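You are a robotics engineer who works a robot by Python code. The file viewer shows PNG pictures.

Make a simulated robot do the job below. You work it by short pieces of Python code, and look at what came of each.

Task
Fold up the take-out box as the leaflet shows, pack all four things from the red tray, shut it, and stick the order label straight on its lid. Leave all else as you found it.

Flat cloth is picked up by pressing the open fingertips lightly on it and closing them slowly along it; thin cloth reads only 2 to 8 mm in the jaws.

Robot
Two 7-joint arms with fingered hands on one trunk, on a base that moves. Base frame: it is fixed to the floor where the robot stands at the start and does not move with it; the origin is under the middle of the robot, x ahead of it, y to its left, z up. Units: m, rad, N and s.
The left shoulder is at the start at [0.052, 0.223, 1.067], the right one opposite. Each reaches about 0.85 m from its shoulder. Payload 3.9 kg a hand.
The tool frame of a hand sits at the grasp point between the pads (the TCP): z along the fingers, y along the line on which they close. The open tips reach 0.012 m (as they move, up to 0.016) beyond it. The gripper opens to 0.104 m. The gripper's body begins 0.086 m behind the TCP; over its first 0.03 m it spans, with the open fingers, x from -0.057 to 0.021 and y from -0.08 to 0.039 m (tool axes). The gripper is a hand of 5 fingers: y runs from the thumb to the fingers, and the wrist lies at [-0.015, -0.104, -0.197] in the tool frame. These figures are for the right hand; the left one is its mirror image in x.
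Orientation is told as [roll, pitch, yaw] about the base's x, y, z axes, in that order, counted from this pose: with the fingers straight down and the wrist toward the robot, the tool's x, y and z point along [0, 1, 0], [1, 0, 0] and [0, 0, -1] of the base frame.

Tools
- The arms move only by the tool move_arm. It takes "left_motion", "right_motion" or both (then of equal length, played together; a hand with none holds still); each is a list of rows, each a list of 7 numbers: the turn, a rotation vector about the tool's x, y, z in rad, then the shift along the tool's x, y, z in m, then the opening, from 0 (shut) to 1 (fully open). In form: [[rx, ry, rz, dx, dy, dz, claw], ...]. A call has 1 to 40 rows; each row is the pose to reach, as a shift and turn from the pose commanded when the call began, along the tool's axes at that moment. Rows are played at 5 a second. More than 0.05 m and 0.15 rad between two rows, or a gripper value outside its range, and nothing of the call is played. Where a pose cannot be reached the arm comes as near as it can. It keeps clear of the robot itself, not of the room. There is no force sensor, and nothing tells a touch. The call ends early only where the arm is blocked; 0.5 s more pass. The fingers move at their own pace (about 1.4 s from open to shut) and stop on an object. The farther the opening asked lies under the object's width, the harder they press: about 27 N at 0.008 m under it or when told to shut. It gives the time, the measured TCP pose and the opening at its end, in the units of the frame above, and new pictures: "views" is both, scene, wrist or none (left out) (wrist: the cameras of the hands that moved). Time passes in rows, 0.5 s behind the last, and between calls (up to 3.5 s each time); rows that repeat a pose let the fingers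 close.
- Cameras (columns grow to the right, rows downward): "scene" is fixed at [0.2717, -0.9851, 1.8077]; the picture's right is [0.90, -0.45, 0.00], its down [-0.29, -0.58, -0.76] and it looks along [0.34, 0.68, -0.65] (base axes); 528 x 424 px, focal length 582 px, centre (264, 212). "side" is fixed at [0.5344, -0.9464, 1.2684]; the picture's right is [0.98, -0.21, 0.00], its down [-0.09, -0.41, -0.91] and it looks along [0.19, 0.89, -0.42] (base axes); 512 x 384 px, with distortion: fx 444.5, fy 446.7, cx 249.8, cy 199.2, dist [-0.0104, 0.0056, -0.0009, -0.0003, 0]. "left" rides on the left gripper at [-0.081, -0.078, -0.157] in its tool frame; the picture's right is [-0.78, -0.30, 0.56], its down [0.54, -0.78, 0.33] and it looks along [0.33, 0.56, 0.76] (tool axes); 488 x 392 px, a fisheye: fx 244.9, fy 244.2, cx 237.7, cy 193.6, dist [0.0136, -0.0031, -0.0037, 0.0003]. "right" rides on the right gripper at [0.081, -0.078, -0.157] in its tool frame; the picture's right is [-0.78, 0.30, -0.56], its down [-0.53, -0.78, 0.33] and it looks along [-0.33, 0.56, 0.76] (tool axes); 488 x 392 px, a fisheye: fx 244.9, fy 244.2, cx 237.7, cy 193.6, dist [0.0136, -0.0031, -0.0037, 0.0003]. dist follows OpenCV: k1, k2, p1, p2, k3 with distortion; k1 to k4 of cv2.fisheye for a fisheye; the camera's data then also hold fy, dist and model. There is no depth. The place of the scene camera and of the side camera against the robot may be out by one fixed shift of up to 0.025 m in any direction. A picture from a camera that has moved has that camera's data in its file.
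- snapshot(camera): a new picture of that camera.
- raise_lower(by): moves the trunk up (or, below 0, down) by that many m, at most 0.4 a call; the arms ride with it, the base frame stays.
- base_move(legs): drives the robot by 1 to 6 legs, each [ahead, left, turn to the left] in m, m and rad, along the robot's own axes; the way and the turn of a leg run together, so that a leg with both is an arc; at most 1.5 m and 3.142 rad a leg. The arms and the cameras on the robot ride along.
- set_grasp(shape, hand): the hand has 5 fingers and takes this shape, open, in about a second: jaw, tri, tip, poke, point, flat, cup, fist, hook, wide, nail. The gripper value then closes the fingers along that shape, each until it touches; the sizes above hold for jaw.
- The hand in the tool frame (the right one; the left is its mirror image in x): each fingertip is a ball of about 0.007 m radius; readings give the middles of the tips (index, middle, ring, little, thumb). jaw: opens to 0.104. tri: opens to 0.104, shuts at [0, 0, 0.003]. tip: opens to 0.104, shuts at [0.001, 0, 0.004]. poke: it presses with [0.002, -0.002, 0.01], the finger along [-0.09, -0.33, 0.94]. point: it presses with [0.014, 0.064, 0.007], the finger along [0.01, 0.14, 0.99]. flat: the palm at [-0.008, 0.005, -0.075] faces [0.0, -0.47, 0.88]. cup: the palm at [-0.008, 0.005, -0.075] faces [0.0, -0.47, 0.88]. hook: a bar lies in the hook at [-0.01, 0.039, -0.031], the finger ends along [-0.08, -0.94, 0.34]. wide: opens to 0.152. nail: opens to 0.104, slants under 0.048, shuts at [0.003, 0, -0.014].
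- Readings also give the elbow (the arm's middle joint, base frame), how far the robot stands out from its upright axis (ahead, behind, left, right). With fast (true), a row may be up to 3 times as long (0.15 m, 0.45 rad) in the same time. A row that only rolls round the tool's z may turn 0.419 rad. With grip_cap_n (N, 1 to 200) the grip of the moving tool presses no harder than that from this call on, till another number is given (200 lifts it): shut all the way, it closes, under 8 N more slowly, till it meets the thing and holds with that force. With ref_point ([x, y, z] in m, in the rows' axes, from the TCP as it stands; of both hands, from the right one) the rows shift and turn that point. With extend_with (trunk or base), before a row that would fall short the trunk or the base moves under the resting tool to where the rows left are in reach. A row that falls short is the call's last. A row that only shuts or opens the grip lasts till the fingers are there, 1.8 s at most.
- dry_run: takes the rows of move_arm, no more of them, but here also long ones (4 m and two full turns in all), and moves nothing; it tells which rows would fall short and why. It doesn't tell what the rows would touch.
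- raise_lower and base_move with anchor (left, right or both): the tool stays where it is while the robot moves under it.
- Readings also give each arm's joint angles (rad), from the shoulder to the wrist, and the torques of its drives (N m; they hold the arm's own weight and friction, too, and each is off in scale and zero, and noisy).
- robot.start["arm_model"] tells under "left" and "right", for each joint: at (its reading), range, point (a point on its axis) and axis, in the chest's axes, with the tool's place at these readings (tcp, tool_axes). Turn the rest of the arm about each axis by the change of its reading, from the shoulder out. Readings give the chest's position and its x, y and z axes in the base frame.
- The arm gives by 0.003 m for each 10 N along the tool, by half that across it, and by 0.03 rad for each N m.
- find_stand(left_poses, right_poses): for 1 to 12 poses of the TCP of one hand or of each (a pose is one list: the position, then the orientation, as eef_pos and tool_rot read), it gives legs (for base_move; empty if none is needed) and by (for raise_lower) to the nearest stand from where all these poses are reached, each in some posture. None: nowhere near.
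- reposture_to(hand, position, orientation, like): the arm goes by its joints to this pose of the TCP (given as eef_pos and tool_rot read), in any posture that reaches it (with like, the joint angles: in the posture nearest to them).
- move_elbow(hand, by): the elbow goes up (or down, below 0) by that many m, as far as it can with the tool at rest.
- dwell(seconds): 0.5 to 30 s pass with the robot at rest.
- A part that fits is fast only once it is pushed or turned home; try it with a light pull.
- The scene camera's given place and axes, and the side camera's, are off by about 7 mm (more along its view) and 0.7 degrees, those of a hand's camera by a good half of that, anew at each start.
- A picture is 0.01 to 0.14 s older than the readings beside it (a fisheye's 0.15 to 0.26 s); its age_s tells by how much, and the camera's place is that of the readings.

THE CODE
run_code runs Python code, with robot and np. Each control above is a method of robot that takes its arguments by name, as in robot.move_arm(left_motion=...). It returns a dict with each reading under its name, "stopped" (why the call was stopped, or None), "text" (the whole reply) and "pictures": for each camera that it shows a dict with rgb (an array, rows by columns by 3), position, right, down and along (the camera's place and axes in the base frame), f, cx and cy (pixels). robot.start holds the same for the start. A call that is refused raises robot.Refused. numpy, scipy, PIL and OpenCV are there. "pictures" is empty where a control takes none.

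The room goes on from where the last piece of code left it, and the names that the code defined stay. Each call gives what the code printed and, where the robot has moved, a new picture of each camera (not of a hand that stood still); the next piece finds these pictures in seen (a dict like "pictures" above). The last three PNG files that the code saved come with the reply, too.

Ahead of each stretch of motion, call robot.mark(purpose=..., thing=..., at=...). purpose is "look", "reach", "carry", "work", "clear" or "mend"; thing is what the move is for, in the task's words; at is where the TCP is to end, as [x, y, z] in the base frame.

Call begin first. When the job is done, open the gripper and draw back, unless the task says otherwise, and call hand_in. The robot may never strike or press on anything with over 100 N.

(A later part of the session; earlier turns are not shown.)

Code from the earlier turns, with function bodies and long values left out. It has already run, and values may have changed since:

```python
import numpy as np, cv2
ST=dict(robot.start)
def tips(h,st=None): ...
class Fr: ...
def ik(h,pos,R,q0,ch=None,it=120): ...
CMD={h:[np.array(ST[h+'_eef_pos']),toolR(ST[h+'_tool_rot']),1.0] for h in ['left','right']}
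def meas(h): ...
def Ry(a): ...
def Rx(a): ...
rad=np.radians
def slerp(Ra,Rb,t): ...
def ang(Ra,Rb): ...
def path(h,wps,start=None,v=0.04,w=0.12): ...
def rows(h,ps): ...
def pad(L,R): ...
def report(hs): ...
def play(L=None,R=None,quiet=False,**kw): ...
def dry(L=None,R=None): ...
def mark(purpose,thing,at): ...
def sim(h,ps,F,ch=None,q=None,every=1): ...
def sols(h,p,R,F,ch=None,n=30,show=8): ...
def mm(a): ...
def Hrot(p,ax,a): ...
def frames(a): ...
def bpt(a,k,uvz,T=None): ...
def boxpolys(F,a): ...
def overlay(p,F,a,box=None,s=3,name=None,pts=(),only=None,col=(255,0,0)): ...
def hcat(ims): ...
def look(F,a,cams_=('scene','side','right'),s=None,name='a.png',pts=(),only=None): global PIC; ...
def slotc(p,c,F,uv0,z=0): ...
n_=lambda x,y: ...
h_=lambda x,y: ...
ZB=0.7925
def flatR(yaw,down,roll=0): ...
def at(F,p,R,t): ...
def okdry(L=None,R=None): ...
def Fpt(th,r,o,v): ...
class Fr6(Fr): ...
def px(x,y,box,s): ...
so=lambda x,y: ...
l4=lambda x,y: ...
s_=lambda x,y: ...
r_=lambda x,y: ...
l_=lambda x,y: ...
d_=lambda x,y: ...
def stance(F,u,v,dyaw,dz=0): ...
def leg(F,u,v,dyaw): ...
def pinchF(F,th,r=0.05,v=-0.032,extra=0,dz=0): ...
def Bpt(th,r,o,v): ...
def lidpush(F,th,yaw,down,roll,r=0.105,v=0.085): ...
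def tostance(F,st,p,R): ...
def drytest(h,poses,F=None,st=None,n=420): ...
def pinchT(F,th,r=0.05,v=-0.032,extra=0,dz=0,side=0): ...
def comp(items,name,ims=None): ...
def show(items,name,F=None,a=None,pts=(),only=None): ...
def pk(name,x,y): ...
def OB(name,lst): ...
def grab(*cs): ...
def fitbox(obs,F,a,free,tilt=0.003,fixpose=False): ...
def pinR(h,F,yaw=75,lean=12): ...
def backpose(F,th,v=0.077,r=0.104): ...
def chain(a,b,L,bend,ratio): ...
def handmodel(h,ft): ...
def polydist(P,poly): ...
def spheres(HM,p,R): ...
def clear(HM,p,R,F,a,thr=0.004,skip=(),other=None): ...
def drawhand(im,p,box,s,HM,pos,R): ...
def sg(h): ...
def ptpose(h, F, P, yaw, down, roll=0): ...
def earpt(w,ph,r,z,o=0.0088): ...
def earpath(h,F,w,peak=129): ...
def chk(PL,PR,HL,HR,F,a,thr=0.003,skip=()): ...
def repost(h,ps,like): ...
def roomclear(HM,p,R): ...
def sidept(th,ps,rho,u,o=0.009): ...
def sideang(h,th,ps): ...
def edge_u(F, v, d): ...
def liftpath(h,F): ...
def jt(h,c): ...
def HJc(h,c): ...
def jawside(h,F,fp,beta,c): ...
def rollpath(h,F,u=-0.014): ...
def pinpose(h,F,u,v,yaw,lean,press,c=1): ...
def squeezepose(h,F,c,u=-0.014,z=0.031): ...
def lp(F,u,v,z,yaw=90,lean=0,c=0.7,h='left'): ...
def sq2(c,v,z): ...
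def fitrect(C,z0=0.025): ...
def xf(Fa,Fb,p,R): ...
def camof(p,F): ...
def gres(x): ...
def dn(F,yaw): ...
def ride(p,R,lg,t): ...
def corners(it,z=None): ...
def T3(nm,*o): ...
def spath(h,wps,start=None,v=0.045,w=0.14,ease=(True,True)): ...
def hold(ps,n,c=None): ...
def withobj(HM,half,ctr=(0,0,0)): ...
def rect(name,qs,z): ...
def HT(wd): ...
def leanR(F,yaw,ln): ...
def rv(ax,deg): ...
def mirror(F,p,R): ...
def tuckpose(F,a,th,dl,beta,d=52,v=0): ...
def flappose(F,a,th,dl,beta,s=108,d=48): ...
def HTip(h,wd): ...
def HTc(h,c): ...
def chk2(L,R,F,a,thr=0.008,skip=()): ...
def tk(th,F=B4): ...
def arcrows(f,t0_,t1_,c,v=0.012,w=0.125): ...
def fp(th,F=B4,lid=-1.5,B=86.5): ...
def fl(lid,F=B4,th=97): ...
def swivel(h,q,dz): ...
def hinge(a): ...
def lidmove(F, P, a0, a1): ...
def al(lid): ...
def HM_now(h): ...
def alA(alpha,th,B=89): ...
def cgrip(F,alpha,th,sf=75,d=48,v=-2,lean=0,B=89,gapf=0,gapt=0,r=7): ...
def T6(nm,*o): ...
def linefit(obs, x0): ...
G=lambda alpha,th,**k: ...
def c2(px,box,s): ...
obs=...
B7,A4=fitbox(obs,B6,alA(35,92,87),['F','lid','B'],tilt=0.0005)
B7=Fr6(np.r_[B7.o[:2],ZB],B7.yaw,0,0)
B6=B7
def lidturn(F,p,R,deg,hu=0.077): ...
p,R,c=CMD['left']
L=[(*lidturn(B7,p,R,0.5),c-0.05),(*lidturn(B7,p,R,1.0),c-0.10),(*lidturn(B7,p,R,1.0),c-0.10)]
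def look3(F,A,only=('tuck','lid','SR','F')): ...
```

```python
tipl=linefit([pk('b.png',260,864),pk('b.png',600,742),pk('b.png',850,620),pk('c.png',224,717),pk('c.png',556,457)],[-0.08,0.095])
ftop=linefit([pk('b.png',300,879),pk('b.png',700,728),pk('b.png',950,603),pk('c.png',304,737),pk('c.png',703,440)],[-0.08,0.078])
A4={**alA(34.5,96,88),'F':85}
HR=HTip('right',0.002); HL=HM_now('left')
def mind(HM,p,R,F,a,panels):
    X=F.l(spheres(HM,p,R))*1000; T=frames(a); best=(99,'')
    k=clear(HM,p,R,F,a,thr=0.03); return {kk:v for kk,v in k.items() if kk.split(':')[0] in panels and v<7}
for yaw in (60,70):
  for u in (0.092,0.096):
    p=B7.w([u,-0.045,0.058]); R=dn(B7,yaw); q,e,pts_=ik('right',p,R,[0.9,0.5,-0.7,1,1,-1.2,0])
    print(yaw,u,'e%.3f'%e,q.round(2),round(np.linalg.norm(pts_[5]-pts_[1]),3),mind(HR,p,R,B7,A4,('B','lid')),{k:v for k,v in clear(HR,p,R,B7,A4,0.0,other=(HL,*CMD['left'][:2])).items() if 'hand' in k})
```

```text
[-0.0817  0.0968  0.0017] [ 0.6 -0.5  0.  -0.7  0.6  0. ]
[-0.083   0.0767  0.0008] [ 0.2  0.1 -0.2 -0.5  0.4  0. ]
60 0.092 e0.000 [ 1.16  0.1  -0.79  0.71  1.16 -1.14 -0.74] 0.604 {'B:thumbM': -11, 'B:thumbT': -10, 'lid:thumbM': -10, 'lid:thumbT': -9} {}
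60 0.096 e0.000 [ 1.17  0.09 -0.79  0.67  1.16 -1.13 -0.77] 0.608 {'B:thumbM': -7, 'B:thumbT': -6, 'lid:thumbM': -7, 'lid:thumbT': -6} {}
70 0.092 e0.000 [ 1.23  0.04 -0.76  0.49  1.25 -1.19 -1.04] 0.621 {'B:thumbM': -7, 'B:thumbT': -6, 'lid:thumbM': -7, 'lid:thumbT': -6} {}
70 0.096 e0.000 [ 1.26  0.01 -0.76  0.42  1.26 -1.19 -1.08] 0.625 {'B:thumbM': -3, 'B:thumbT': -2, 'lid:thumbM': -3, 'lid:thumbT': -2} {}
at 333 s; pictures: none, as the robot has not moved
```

```python
Rbs=rv(B7.R[:,1],-7)@dn(B7,58)
def gapB(u): 
    k=clear(HR,B7.w([u,-0.045,0.061]),Rbs,B7,A4,thr=0.03); return min(v for kk,v in k.items() if kk.split(':')[0] in('B','lid'))
for u in (0.098,0.102,0.106): print(u,gapB(u))
ubs=0.104; bs=(B7.w([ubs,-0.045,0.061]),Rbs,0.0)
p,R,c=CMD['right']
Rp1=spath('right',[(B7.w([-0.09,-0.20,0.16]),slerp(R,dn(B7,10),0.55),0.05),(B7.w([-0.01,-0.18,0.17]),dn(B7,15),0.0),(B7.w([0.075,-0.11,0.15]),rv(B7.R[:,1],-5)@dn(B7,45),None),(B7.w([ubs+0.006,-0.05,0.115]),Rbs,None),(B7.w([ubs+0.004,-0.045,0.08]),Rbs,None),bs],v=0.04)
print(len(Rp1))
for i,(p,R,c) in enumerate(Rp1):
    k=clear(HR,p,R,B7,A4,0.012,other=(HL,*CMD['left'][:2])); rc=roomclear(HR,p,R)[0]
    if k or rc<0.06: print(i,k,rc)
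sim('right',Rp1,B7,every=4); print(okdry(None,Rp1))
```

```text
0.098 -8
0.102 -4
0.106 0
20
18 {'B:thumbM': 4, 'B:thumbT': 5, 'lid:thumbM': 4, 'lid:thumbT': 5} 0.188
19 {'B:thumbM': -2, 'B:thumbT': -1, 'lid:thumbP': 10, 'lid:thumbM': -2, 'lid:thumbT': -1} 0.187
0 e0.000 [ 0.02  0.92 -0.65  2.45 -0.47 -1.2   2.39] tcp [-0.143 -0.21   0.129] wr [-0.354 -0.226  0.201] el [-0.523 -0.476  0.172]
4 e0.000 [ 0.5   1.07 -0.74  2.39  0.22 -1.16  1.79] tcp [-0.106 -0.203  0.155] wr [-0.284 -0.253  0.28 ] el [-0.448 -0.505  0.236]
8 e0.000 [ 0.94  0.94 -0.89  2.09  0.74 -1.24  1.06] tcp [-0.054 -0.193  0.167] wr [-0.185 -0.248  0.34 ] el [-0.365 -0.479  0.262]
12 e0.000 [ 1.19  0.69 -1.02  1.64  1.01 -1.23  0.36] tcp [ 0.019 -0.163  0.167] wr [-0.074 -0.221  0.361] el [-0.289 -0.419  0.282]
16 e0.000 [ 1.28  0.29 -1.06  0.98  1.28 -1.03 -0.46] tcp [ 0.105 -0.061  0.128] wr [ 0.034 -0.154  0.318] el [-0.229 -0.3    0.285]
19 e0.000 [ 1.19  0.21 -1.07  0.85  1.3  -0.92 -0.63] tcp [ 0.104 -0.045  0.061] wr [ 0.038 -0.141  0.252] el [-0.233 -0.277  0.258]
True
at 333 s; pictures: scene, side
```

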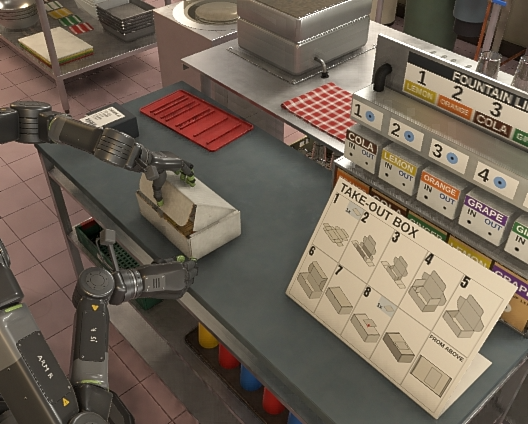

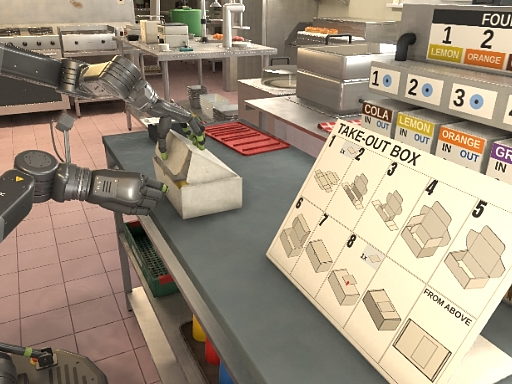

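```python
Rp1[-1]=(B7.w([0.106,-0.045,0.061]),Rbs,0.0)
mark('reach','back wall of the box',Rp1[-1][0]); play(None,Rp1,grip_cap_n=10)
print(B7.l(tips('right')).round(4))
grab(); show([('scene',(125,140,275,270),5),('side',(140,110,270,225),5)],'a.png',B7,A4,only=['tuck','lid','SR','F'])
show([('left',(140,60,460,345),3)],'b.png'); show([('right',(60,140,380,392),3)],'c.png')
```

```text
right pos [0.737  0.1049 0.8537] err mm [ 0.3 -0.1  0.2] rot err [ 0.    -0.004 -0.002] w 0.0002 q [ 1.17  0.22 -1.02  0.88  1.26 -0.94 -0.62]
[[ 0.1026 -0.0451  0.0589]
 [ 0.1058 -0.0533  0.1111]
 [ 0.1163 -0.0649  0.1217]
 [ 0.1244 -0.0708  0.1285]
 [ 0.112  -0.0479  0.0613]]
at 341 s; pictures: scene, right, left, side, a.png, b.png, c.png
```

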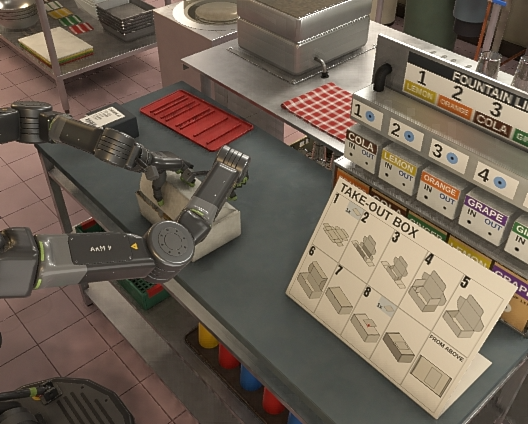

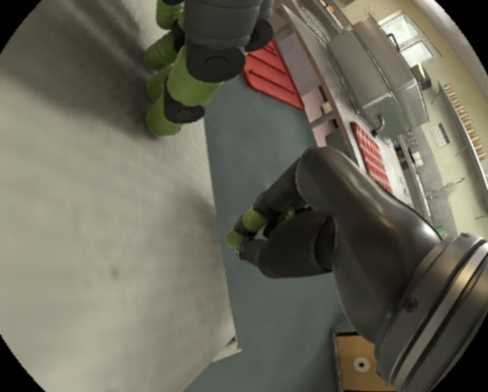

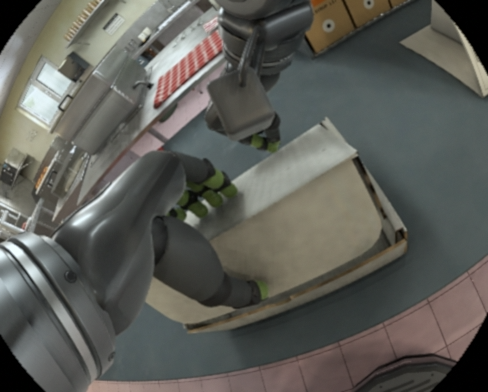

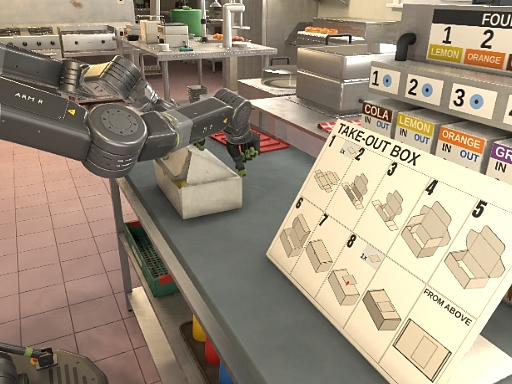

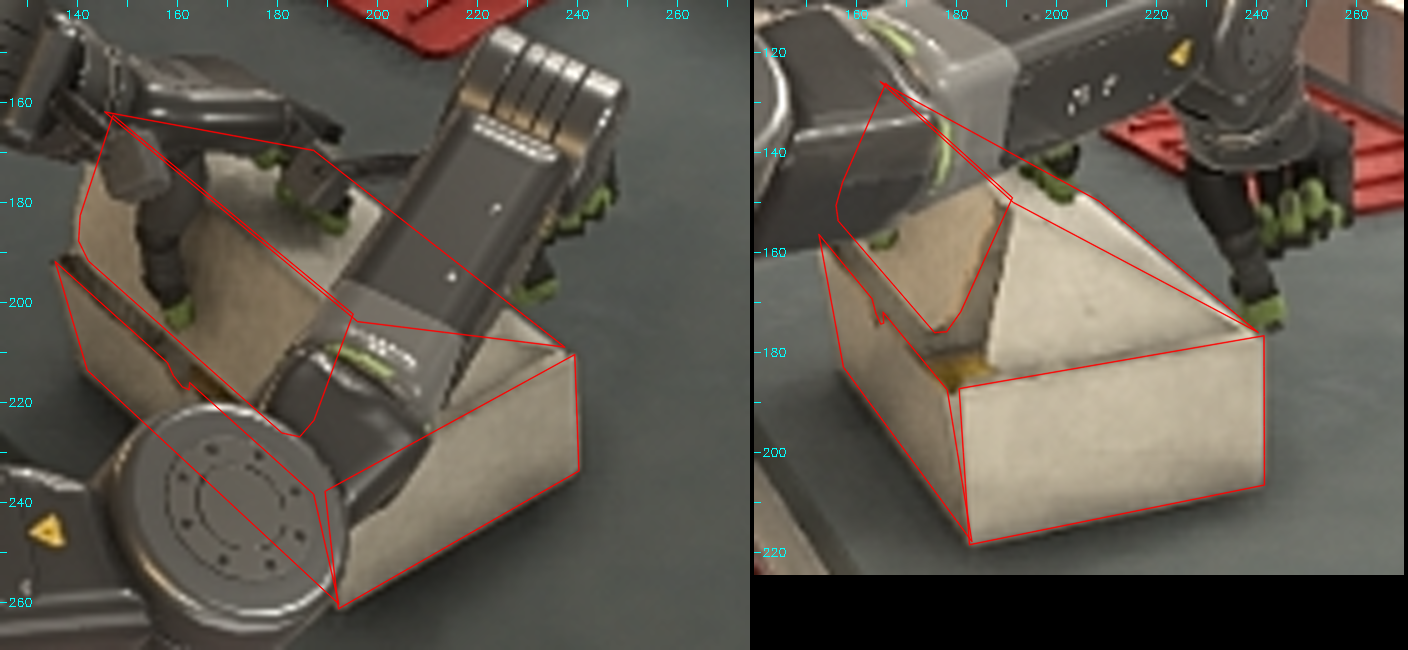

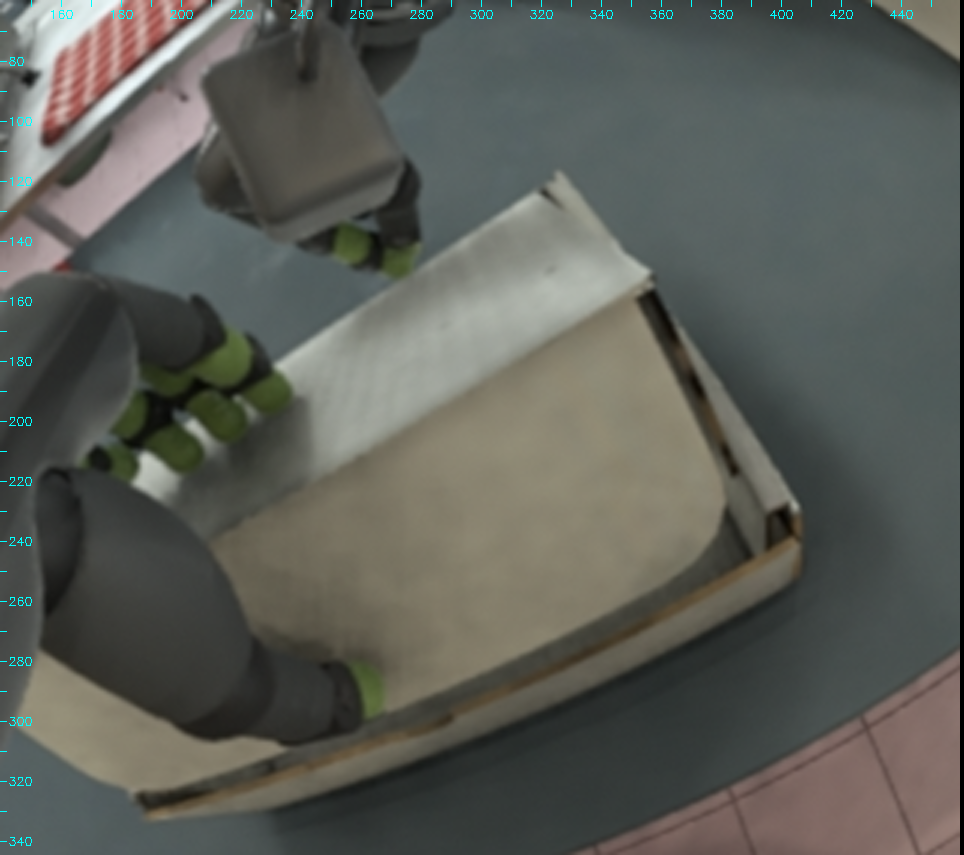

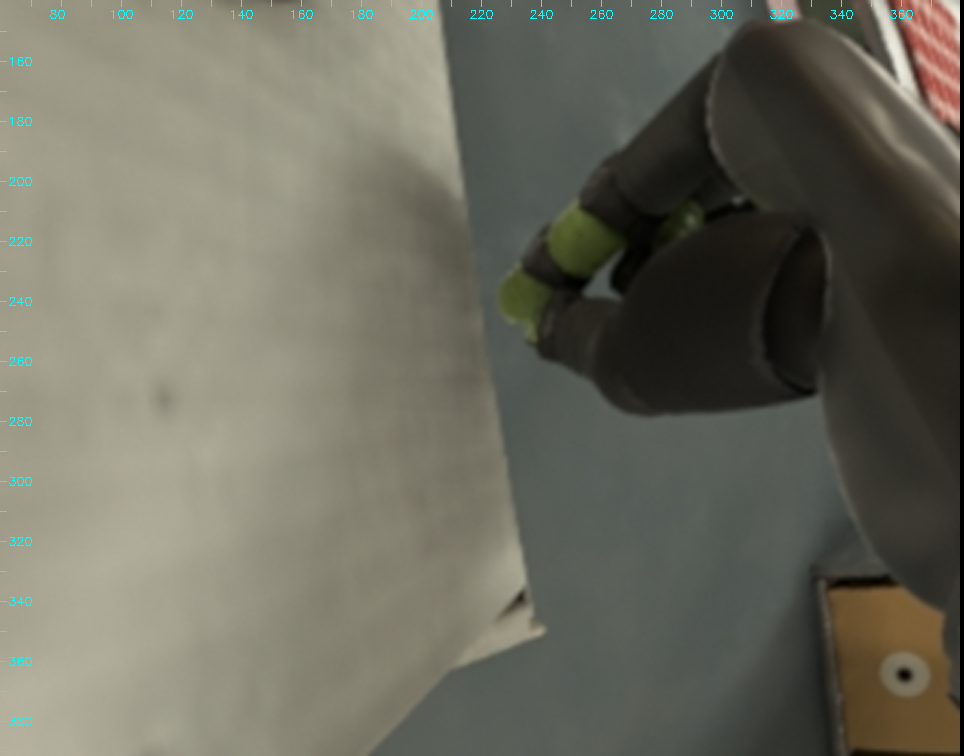

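```python
HR=HM_now('right'); p,R=meas('right')
print({k:v for k,v in clear(HR,p,R,B7,A4,thr=0.02).items()})
hp=[B7.w([0.0785,v,0.0785]) for v in (-0.1,-0.08,-0.06,-0.045,-0.03,0)]
S=spheres(HR,p,R); th=[s for s,n in zip(S,HR[1]) if n.startswith('thumb')]
print(B7.l(np.array(th)).round(3))
show([('side',(215,135,270,190),12),('left',(235,110,315,170),8)],'a.png',B7,A4,pts=hp+th+list(tips('right')[[0]]),only=['B'])
```

```text
{'B:indexM': 17, 'B:indexT': 17, 'B:thumbP': 17, 'B:thumbM': 7, 'B:thumbT': 9, 'lid:indexM': 17, 'lid:indexT': 17, 'lid:thumbP': 14, 'lid:thumbM': 7, 'lid:thumbT': 9}
[[ 0.076 -0.068  0.146]
 [ 0.079 -0.069  0.134]
 [ 0.082 -0.069  0.121]
 [ 0.085 -0.07   0.109]
 [ 0.085 -0.07   0.109]
 [ 0.089 -0.067  0.099]
 [ 0.094 -0.064  0.089]
 [ 0.098 -0.061  0.079]
 [ 0.098 -0.061  0.079]
 [ 0.103 -0.057  0.073]
 [ 0.107 -0.052  0.067]
 [ 0.112 -0.048  0.061]]
at 341 s; pictures: a.png
```

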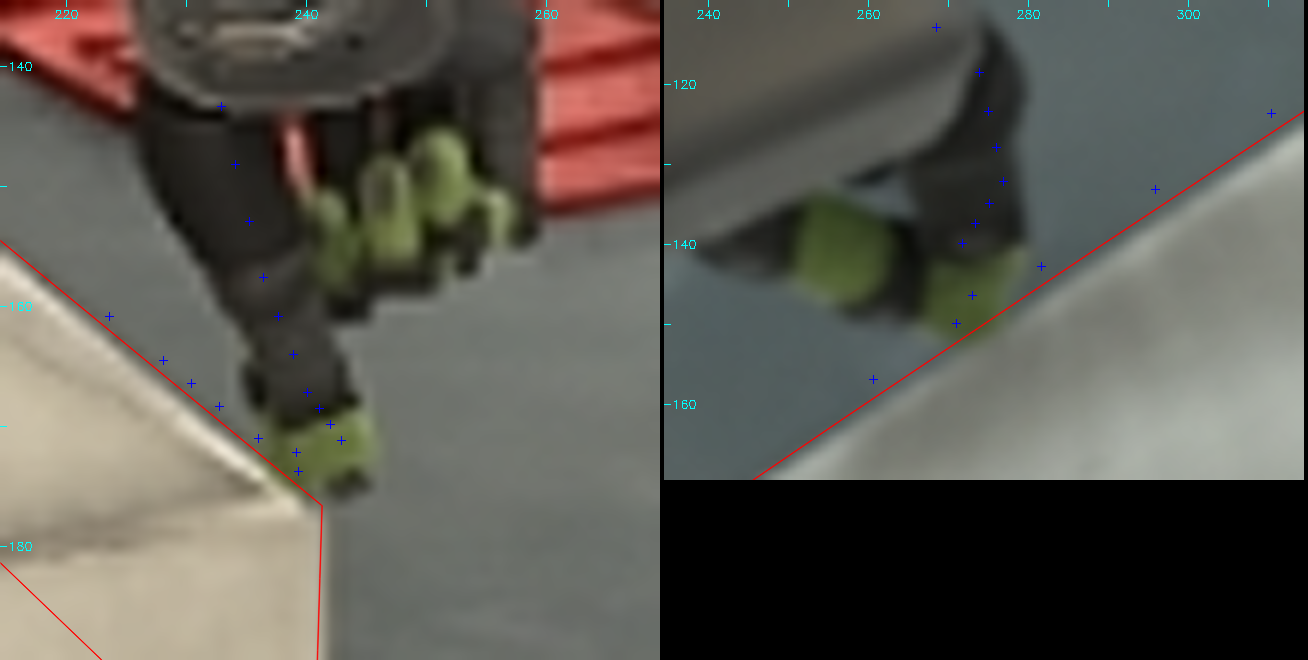

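```python
pr,Rr,_=CMD['right']; p,R,c=CMD['left']
es=B7.R@np.array([-np.cos(rad(34)),0,np.sin(rad(34))])
Rm_=[(pr+B7.R@[-0.006,0,0],Rr,0),(pr+B7.R@[-0.0105,0,0],Rr,0)]
L=[(p,R,c)]*2+[(*lidturn(B7,p-es*0.003,R,0.5),c),(*lidturn(B7,p-es*0.0055,R,1.5),c),(*lidturn(B7,p-es*0.0055,R,2.5),c)]
mark('work','lid and its tuck',L[-1][0]); play(L,Rm_); print(B7.l(tips('left')).round(4))
grab(); show([('scene',(125,160,200,240),7),('side',(140,140,250,225),7)],'a.png')
show([('left',(140,105,420,345),4)],'b.png')
```

```text
left pos [0.5945 0.1139 0.9112] err mm [-0.5 -1.5  3.6] rot err [-0.001 -0.007 -0.006] w 0.0741 q [ 1.2   0.3  -1.36  1.77  0.39 -1.58  1.38]
right pos [0.7255 0.1007 0.8535] err mm [-1.  -1.7  0. ] rot err [ 0.    -0.004 -0.004] w 0.0002 q [ 1.16  0.26 -1.06  0.96  1.27 -0.93 -0.57]
[[ 0.015  -0.0064  0.1228]
 [ 0.0142  0.0111  0.1231]
 [ 0.0115  0.0262  0.1247]
 [ 0.0086  0.0432  0.1384]
 [-0.0718 -0.0036  0.1085]]
at 343 s; pictures: scene, right, left, side, a.png, b.png
```

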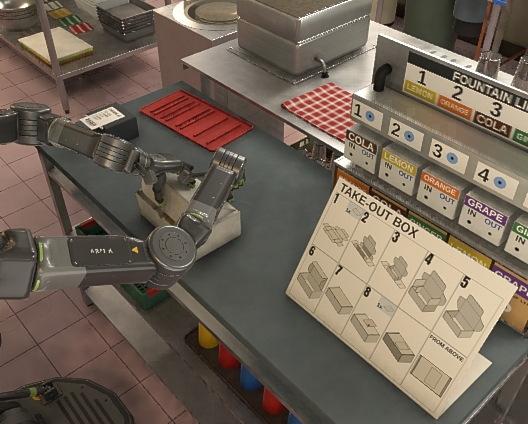

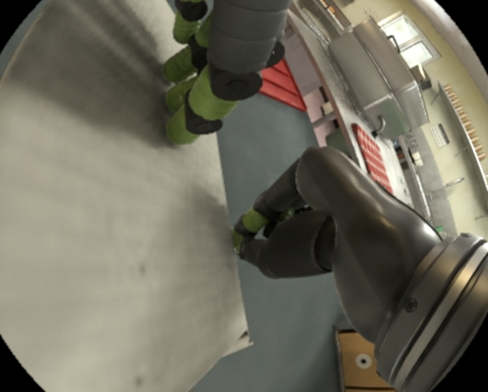

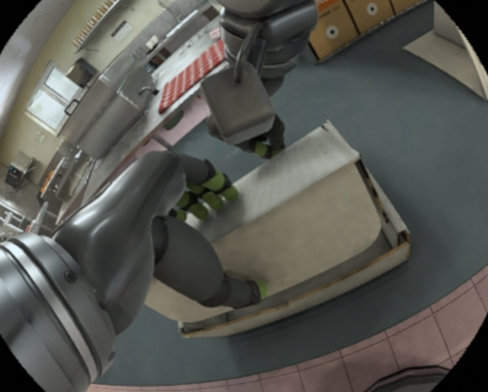

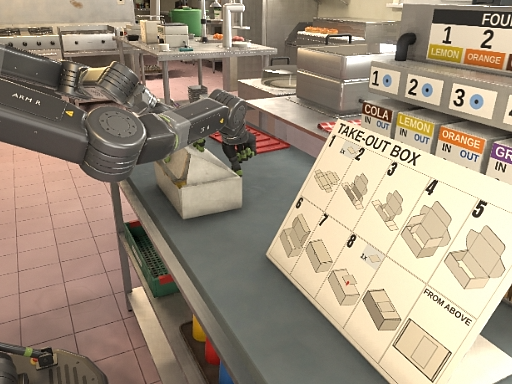

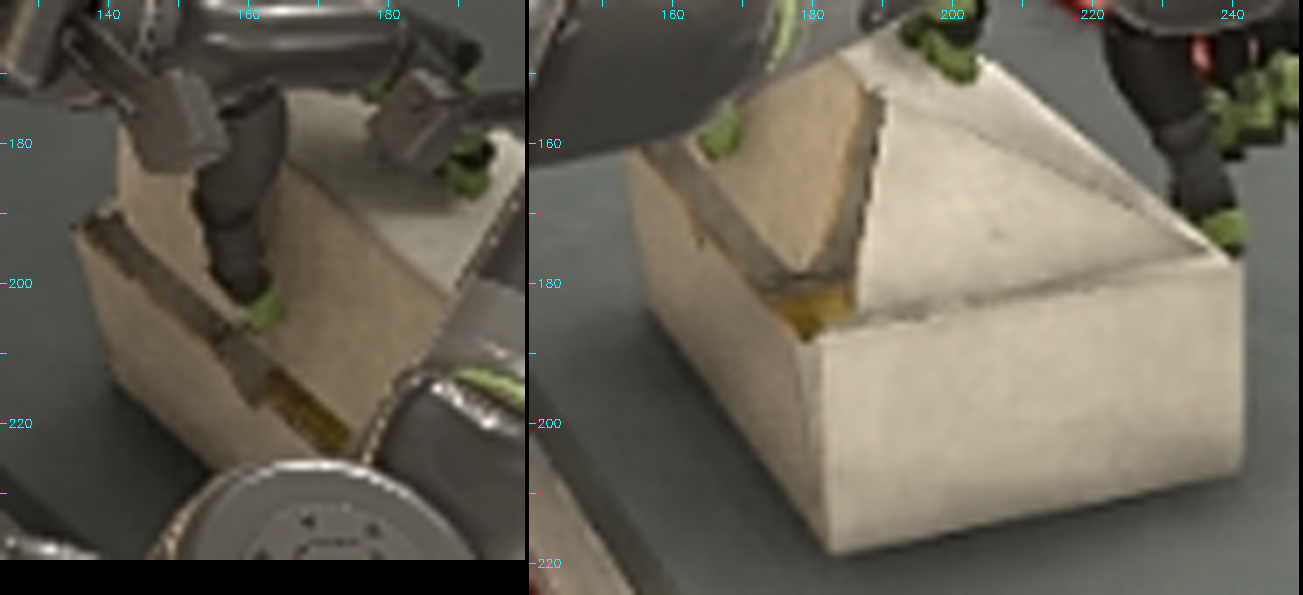

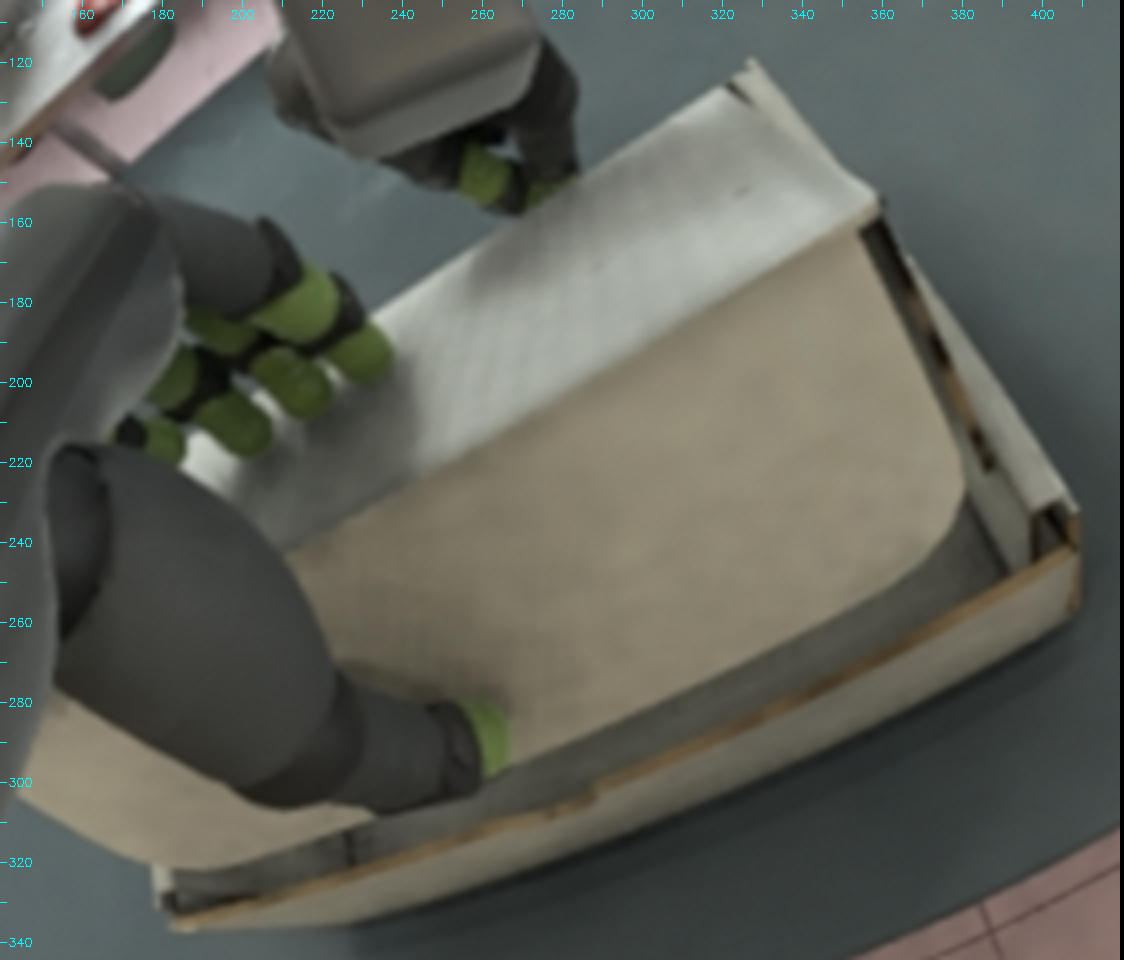

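```python
tipl=linefit([pk('b.png',260,852),pk('b.png',600,731),pk('b.png',850,612),pk('a.png',150,250),pk('a.png',320,400),pk('a.png',740,212),pk('a.png',775,250)],[-0.075,0.087])
ftop=linefit([pk('b.png',300,891),pk('b.png',700,740),pk('b.png',950,617),pk('a.png',130,280),pk('a.png',310,440),pk('a.png',660,180),pk('a.png',760,295)],[-0.08,0.078])
p,R,c=CMD['left']; th=B7.l(tips('left')[4])
for d in (4,6,7,8): print(d,B7.l(lidturn(B7,B7.w(th),R,d)[0]).round(4),B7.l(lidturn(B7,B7.w([tipl[0],0,tipl[1]]),R,d)[0]).round(4))
```

```text
[-0.0762  0.0933  0.0144] [ 0.4 -0.4  0.1 -0.4  0.2 -0.2  0.3  0.3]
[-0.0821  0.0767 -0.0009] [-0.1  0.3 -0.3  0.1  0.3 -0.5  0.1 -0. ]
4 [-0.0737 -0.0036  0.0981] [-0.0769  0.      0.0825]
6 [-0.0743 -0.0036  0.0928] [-0.077   0.      0.0772]
7 [-0.0746 -0.0036  0.0901] [-0.077   0.      0.0745]
8 [-0.0748 -0.0036  0.0875] [-0.077   0.      0.0718]
at 343 s; pictures: none, as the robot has not moved
```

```python
L=[(*lidturn(B7,p+B7.R@[0,0.003*min(1,d/6),0],R,d),c) for d in (3,6,8.5,10.5)]
play(L); print(B7.l(tips('left')).round(4))
grab(); show([('scene',(125,160,200,240),7),('side',(140,140,250,225),7)],'a.png')
show([('left',(140,105,440,365),4)],'b.png')
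```

```text
left pos [0.5889 0.1136 0.8905] err mm [-0.3 -3.5  2.9] rot err [ 0.001 -0.003 -0.007] w 0.0713 q [ 1.14  0.33 -1.48  1.85  0.13 -1.56  1.51]
[[ 0.0074 -0.0051  0.1095]
 [ 0.0072  0.0121  0.1102]
 [ 0.0023  0.0274  0.1123]
 [-0.0024  0.0437  0.123 ]
 [-0.0739 -0.0021  0.0813]]
at 347 s; pictures: scene, left, side, a.png, b.png
```

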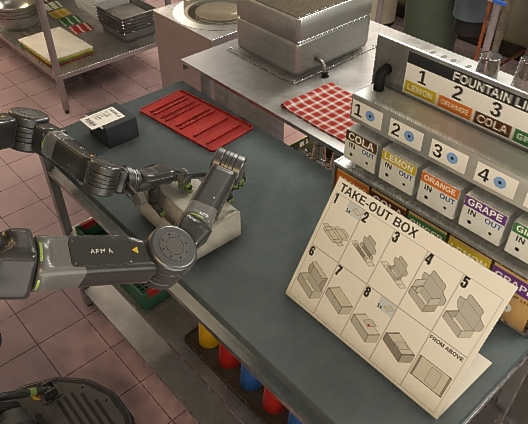

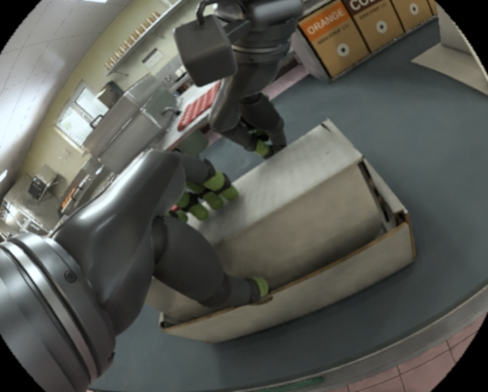

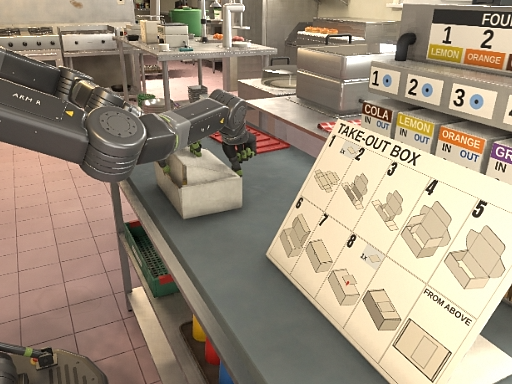

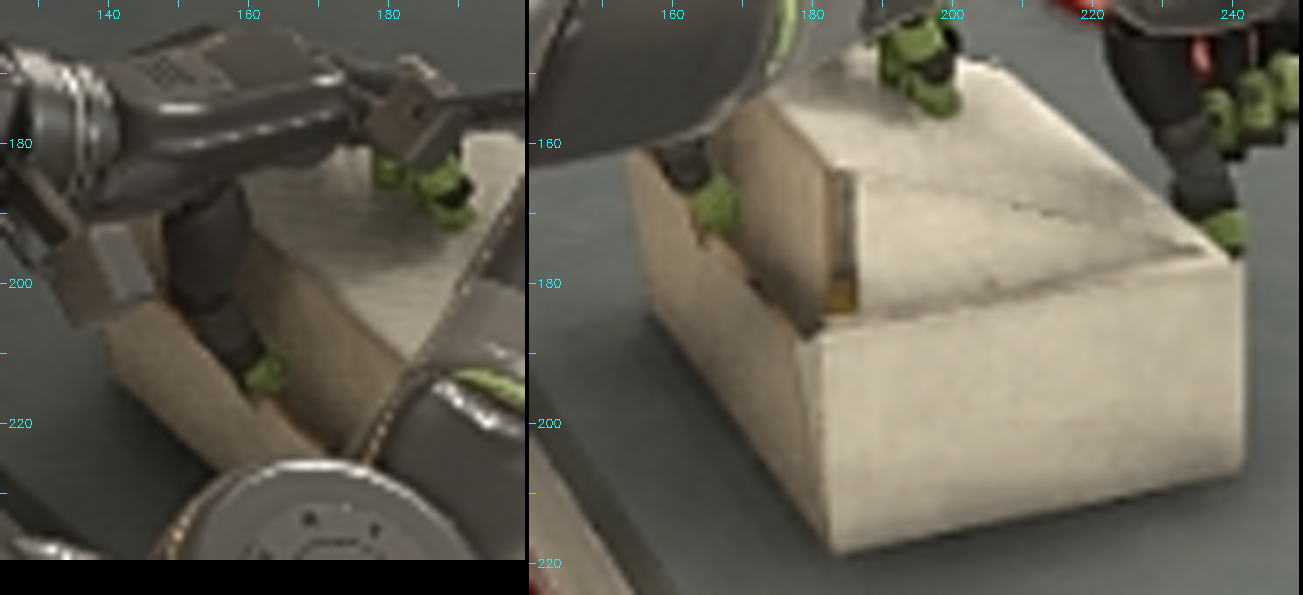

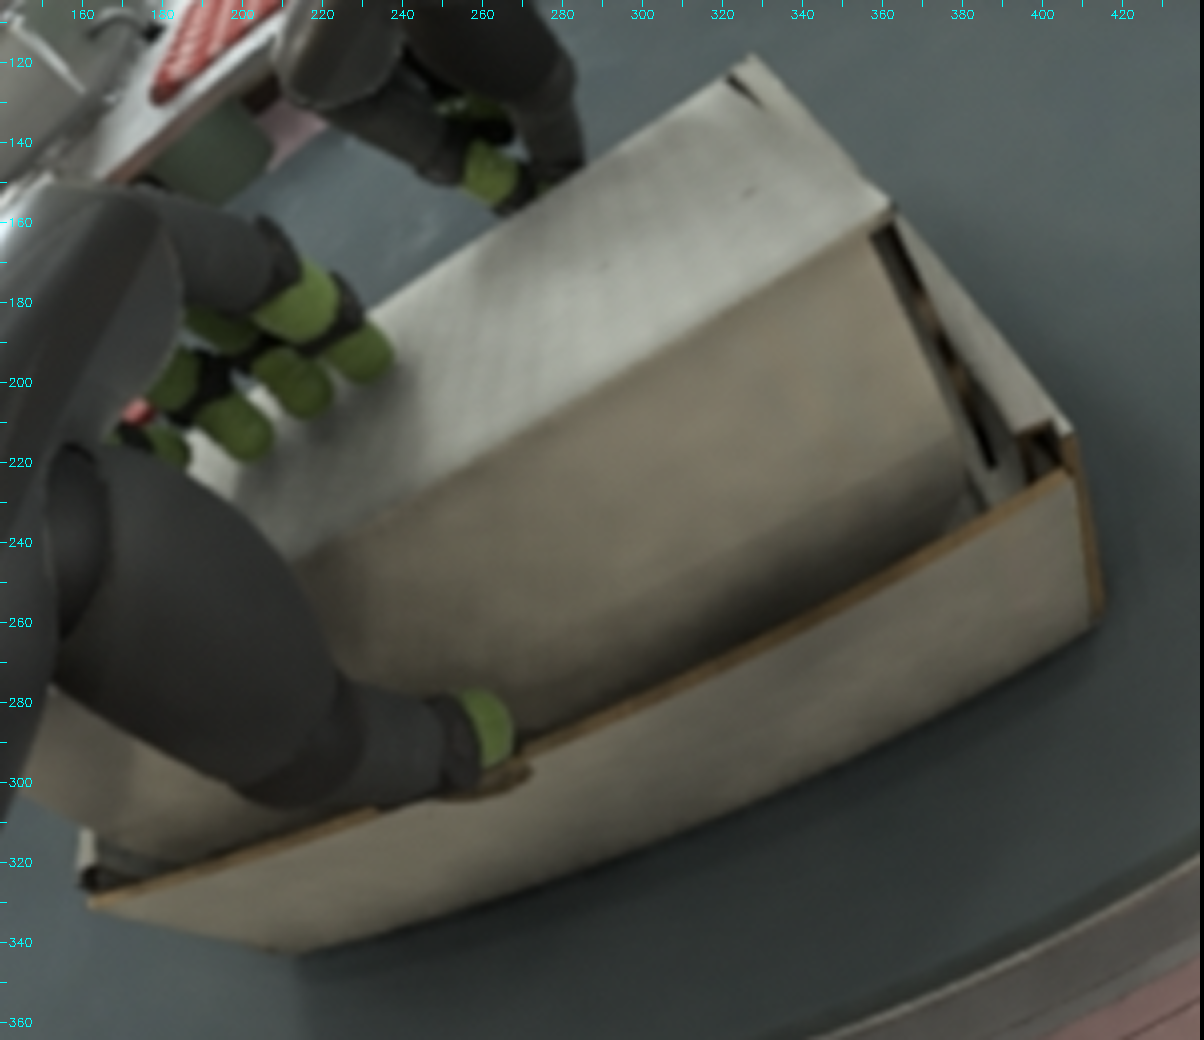

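```python
p,R,c=CMD['left']; zt=B7.R.T@R[:,2]; tilt0=np.degrees(np.arctan2(zt[0],-zt[2])); print(tilt0,ST['left_fingertips'])
def fpress(F,alpha,tilt,c,sf=0.076,v=0.003):
    a=rad(alpha); P=np.array([0.076,v,0.077])+sf*np.array([-np.cos(a),0,np.sin(a)])+0.0084*np.array([np.sin(a),0,np.cos(a)])
    R=rv(F.R[:,1],-tilt)@dn(F,0); t=np.array([0.003,max(0.043,0.007+0.052*c-0.002),0.0042]); return F.w(P)-R@t,R,c
seq=[(17.5,tilt0-4,0.76),(16.5,tilt0-9,0.88),(13.5,tilt0-14,0.88),(9.5,5,0.88),(5.5,2,0.88),(2,1,0.88),(-1,0,0.88),(-3.5,0,0.88),(-3.5,0,0.88)]
L=[fpress(B7,*s) for s in seq]
for s,(p_,R_,c_) in zip(seq,L):
    print(s[0],B7.l(p_).round(4),B7.l(p_+R_@jt('left',c_)[4]).round(3),{k:v for k,v in clear(HJc('left',c_),p_,R_,B7,{**alA(max(s[0],0),97,90),'F':85},0.005,other=(HR,*CMD['right'][:2])).items() if not k.startswith('e')})
```

```text
19.739947718591026 [[-0.0058, 0.0439, 0.0038], [0.0114, 0.0445, 0.003], [0.0268, 0.0411, -0.0006], [0.0431, 0.0408, -0.0122], [-0.0001, -0.042, 0.0025]]
17.5 [-0.0379  0.      0.0998] [-0.082 -0.     0.085] {'F:thumbT': 4, 'lid:indexT': 2, 'lid:middleT': 2, 'tuck:thumbT': 3}
16.5 [-0.0451  0.      0.1013] [-0.097 -0.     0.089] {'lid:indexT': 3, 'lid:middleT': 2}
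13.5 [-0.0469  0.      0.102 ] [-0.099 -0.     0.095] {'lid:indexT': 2, 'lid:middleT': 2}
9.5 [-0.0485 -0.      0.0976] [-0.101 -0.     0.091] {'lid:indexT': 2, 'lid:middleT': 2}
5.5 [-0.0497 -0.      0.0951] [-0.103 -0.     0.091] {'lid:indexT': 2, 'lid:middleT': 1}
2 [-0.0505 -0.      0.0914] [-0.103 -0.     0.088] {'lid:indexT': 2, 'lid:middleT': 1, 'lid:ringT': 5}
-1 [-0.0509  0.      0.0883] [-0.104 -0.     0.086] {'lid:indexT': 0, 'lid:middleT': -1, 'lid:ringT': 3}
-3.5 [-0.0511  0.      0.0849] [-0.104 -0.     0.083] {'lid:indexT': -3, 'lid:middleT': -4, 'lid:ringT': 0}
-3.5 [-0.0511  0.      0.0849] [-0.104 -0.     0.083] {'lid:indexT': -3, 'lid:middleT': -4, 'lid:ringT': 0}
at 347 s; pictures: none, as the robot has not moved
```

```python
mark('work','lid',L[-1][0]); play(L); print(B7.l(tips('left')).round(4),ST['left_joint torques'])
A5={**alA(0,90,90),'F':85}
grab(); show([('scene',(125,160,250,270),6),('side',(140,140,250,225),6)],'a.png')
show([('left',(120,80,440,365),3.5)],'b.png')
```

```text
left pos [0.5731 0.1087 0.8806] err mm [-0.3 -1.7  3.2] rot err [ 0.001 -0.012  0.002] w 0.0946 q [ 1.18  0.31 -1.36  1.75  0.53 -1.56  1.34]
[[ 0.0016 -0.0076  0.0849]
 [ 0.0053  0.0098  0.0849]
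 [ 0.0017  0.026   0.089 ]
 [ 0.0008  0.0413  0.1058]
 [-0.1056 -0.0021  0.0843]] [12.41, -1.81, 4.56, 3.29, 0.14, -0.06, -0.3]
at 351 s; pictures: scene, left, side, a.png, b.png
```

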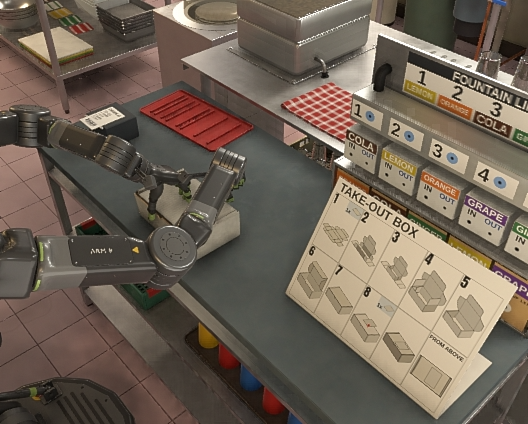

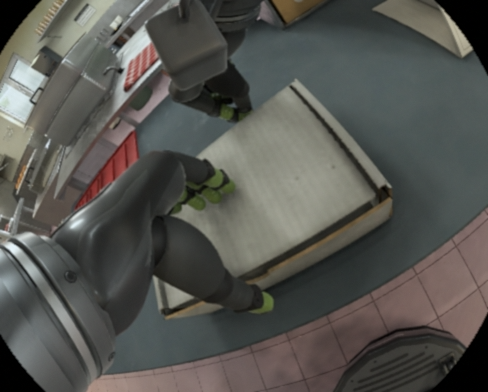

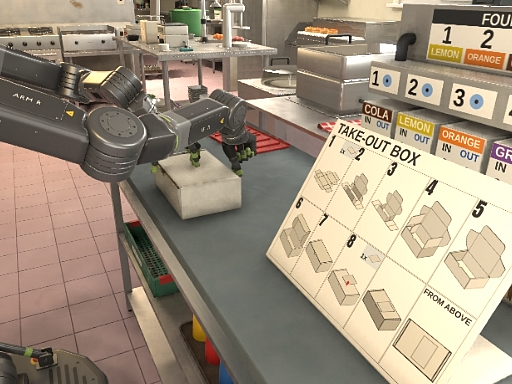

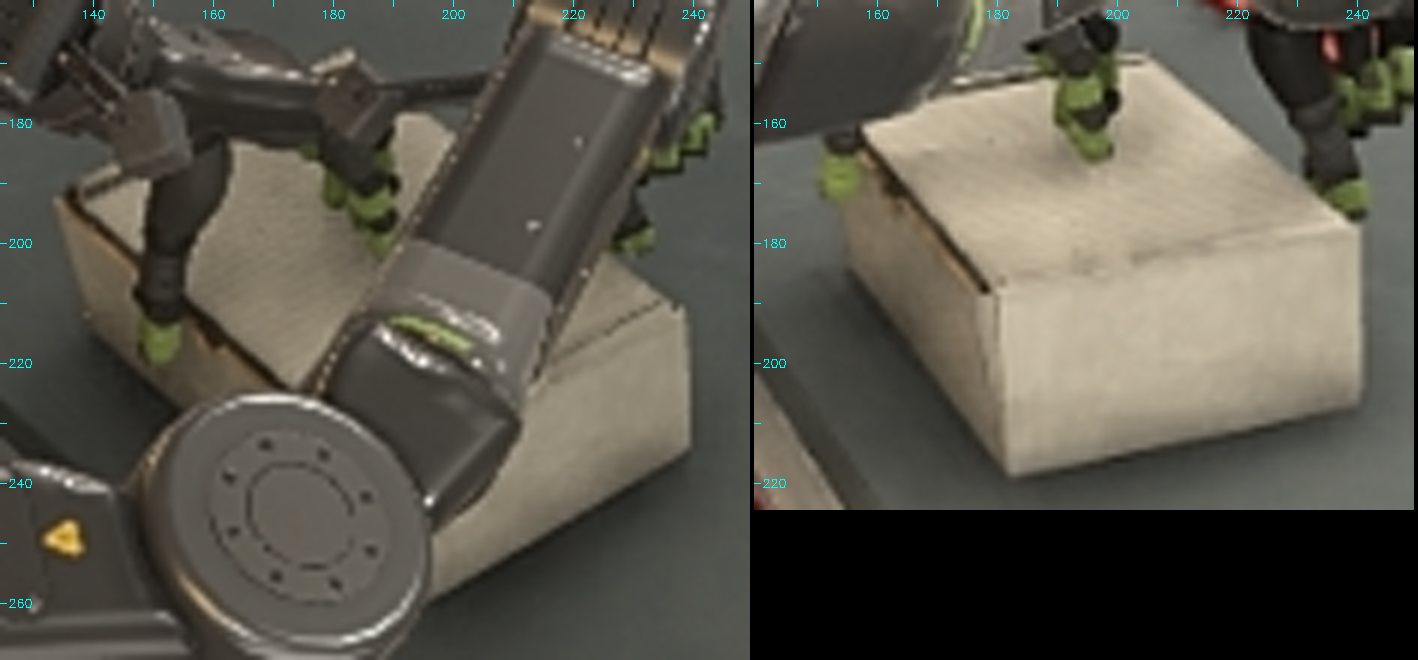

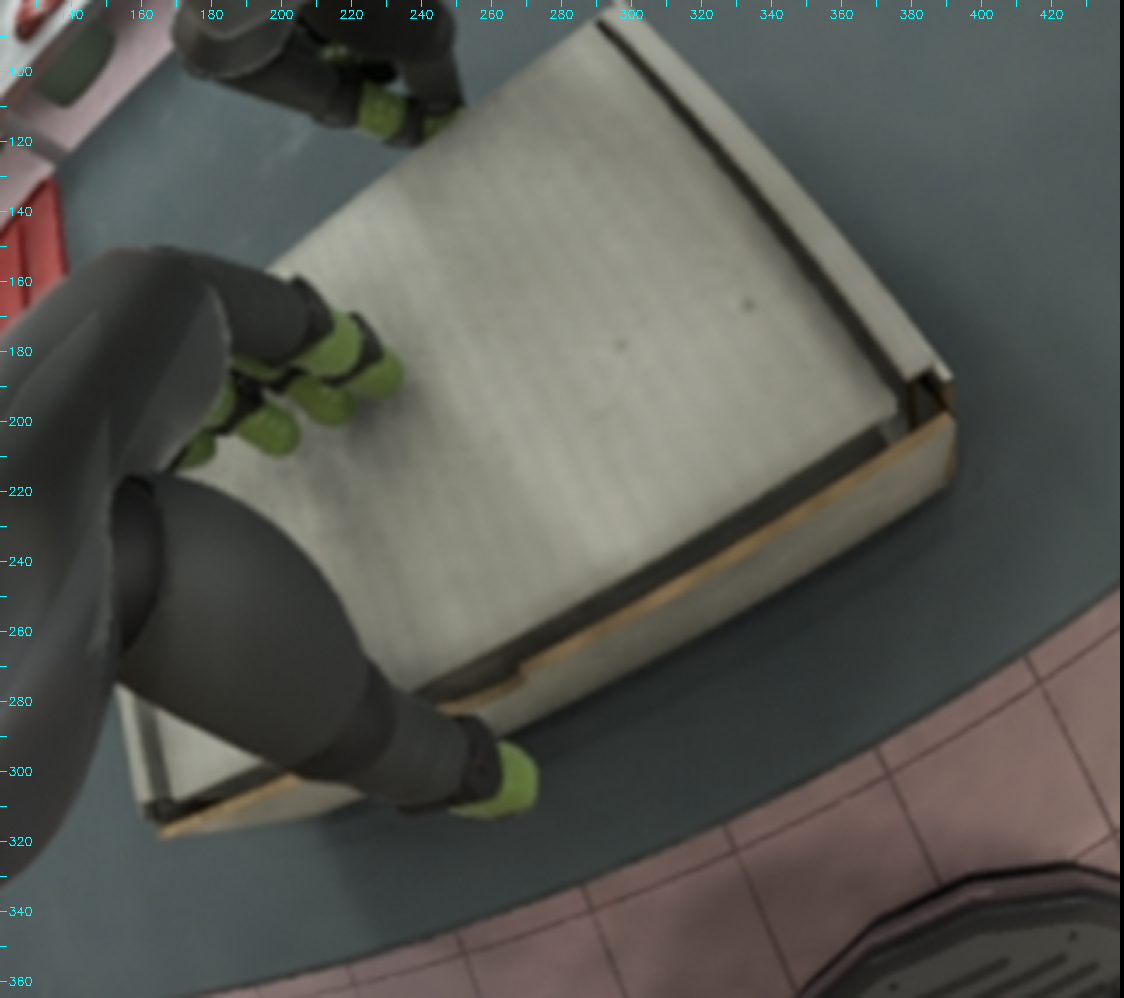

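```python
def twotip(F,f,t,c):
    f=np.array(f);t=np.array(t); y=(f-t)/np.linalg.norm(f-t); x=np.array([0,1.,0]); R=F.R@np.array([x,y,np.cross(x,y)]).T
    return F.w((f+t)/2)-R@np.array([0,0,0.0035]),R,c
f_=[0.002,-0.001,0.079]
L=path('left',[twotip(B7,f_,[-0.102,-0.001,0.055],0.88)],w=0.12)+[twotip(B7,f_,[-0.092,-0.001,0.054],0.77),twotip(B7,f_,[-0.083,-0.001,0.054],0.68),twotip(B7,f_,[-0.083,-0.001,0.054],0.68)]
for p_,R_,c_ in L: print({k:v for k,v in clear(HJc('left',c_),p_,R_,B7,A5,0.004,other=(HR,*CMD['right'][:2])).items() if not k.startswith('e')})
mark('work','front wall of the box',L[-1][0]); play(L,grip_cap_n=10); print(B7.l(tips('left')).round(4))
grab(); show([('scene',(125,160,250,270),6),('side',(140,140,250,225),6)],'a.png')
show([('left',(120,60,440,365),3.5)],'b.png')
```

```text
{'lid:indexT': -4, 'lid:middleT': -5, 'lid:ringT': -1}
{'lid:indexT': -6, 'lid:middleT': -6, 'lid:ringT': -2}
{'F:thumbT': 2, 'lid:indexT': -7, 'lid:middleT': -7, 'lid:ringT': -3}
{'F:thumbT': -6, 'lid:indexT': -6, 'lid:middleT': -7, 'lid:ringT': -3, 'tuck:thumbT': 4}
{'F:thumbT': -6, 'lid:indexT': -6, 'lid:middleT': -7, 'lid:ringT': -3, 'tuck:thumbT': 4}
left pos [0.5828 0.1089 0.866 ] err mm [-0.2 -2.9  3.6] rot err [-0.001 -0.013 -0.001] w 0.0767 q [ 1.11  0.33 -1.48  1.82  0.15 -1.51  1.48]
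[[ 0.0002 -0.01    0.0808]
 [ 0.0029  0.0074  0.083 ]
 [-0.0032  0.0238  0.0856]
 [-0.006   0.0394  0.0961]
 [-0.0805 -0.0042  0.0574]]
at 354 s; pictures: scene, left, side, a.png, b.png
```

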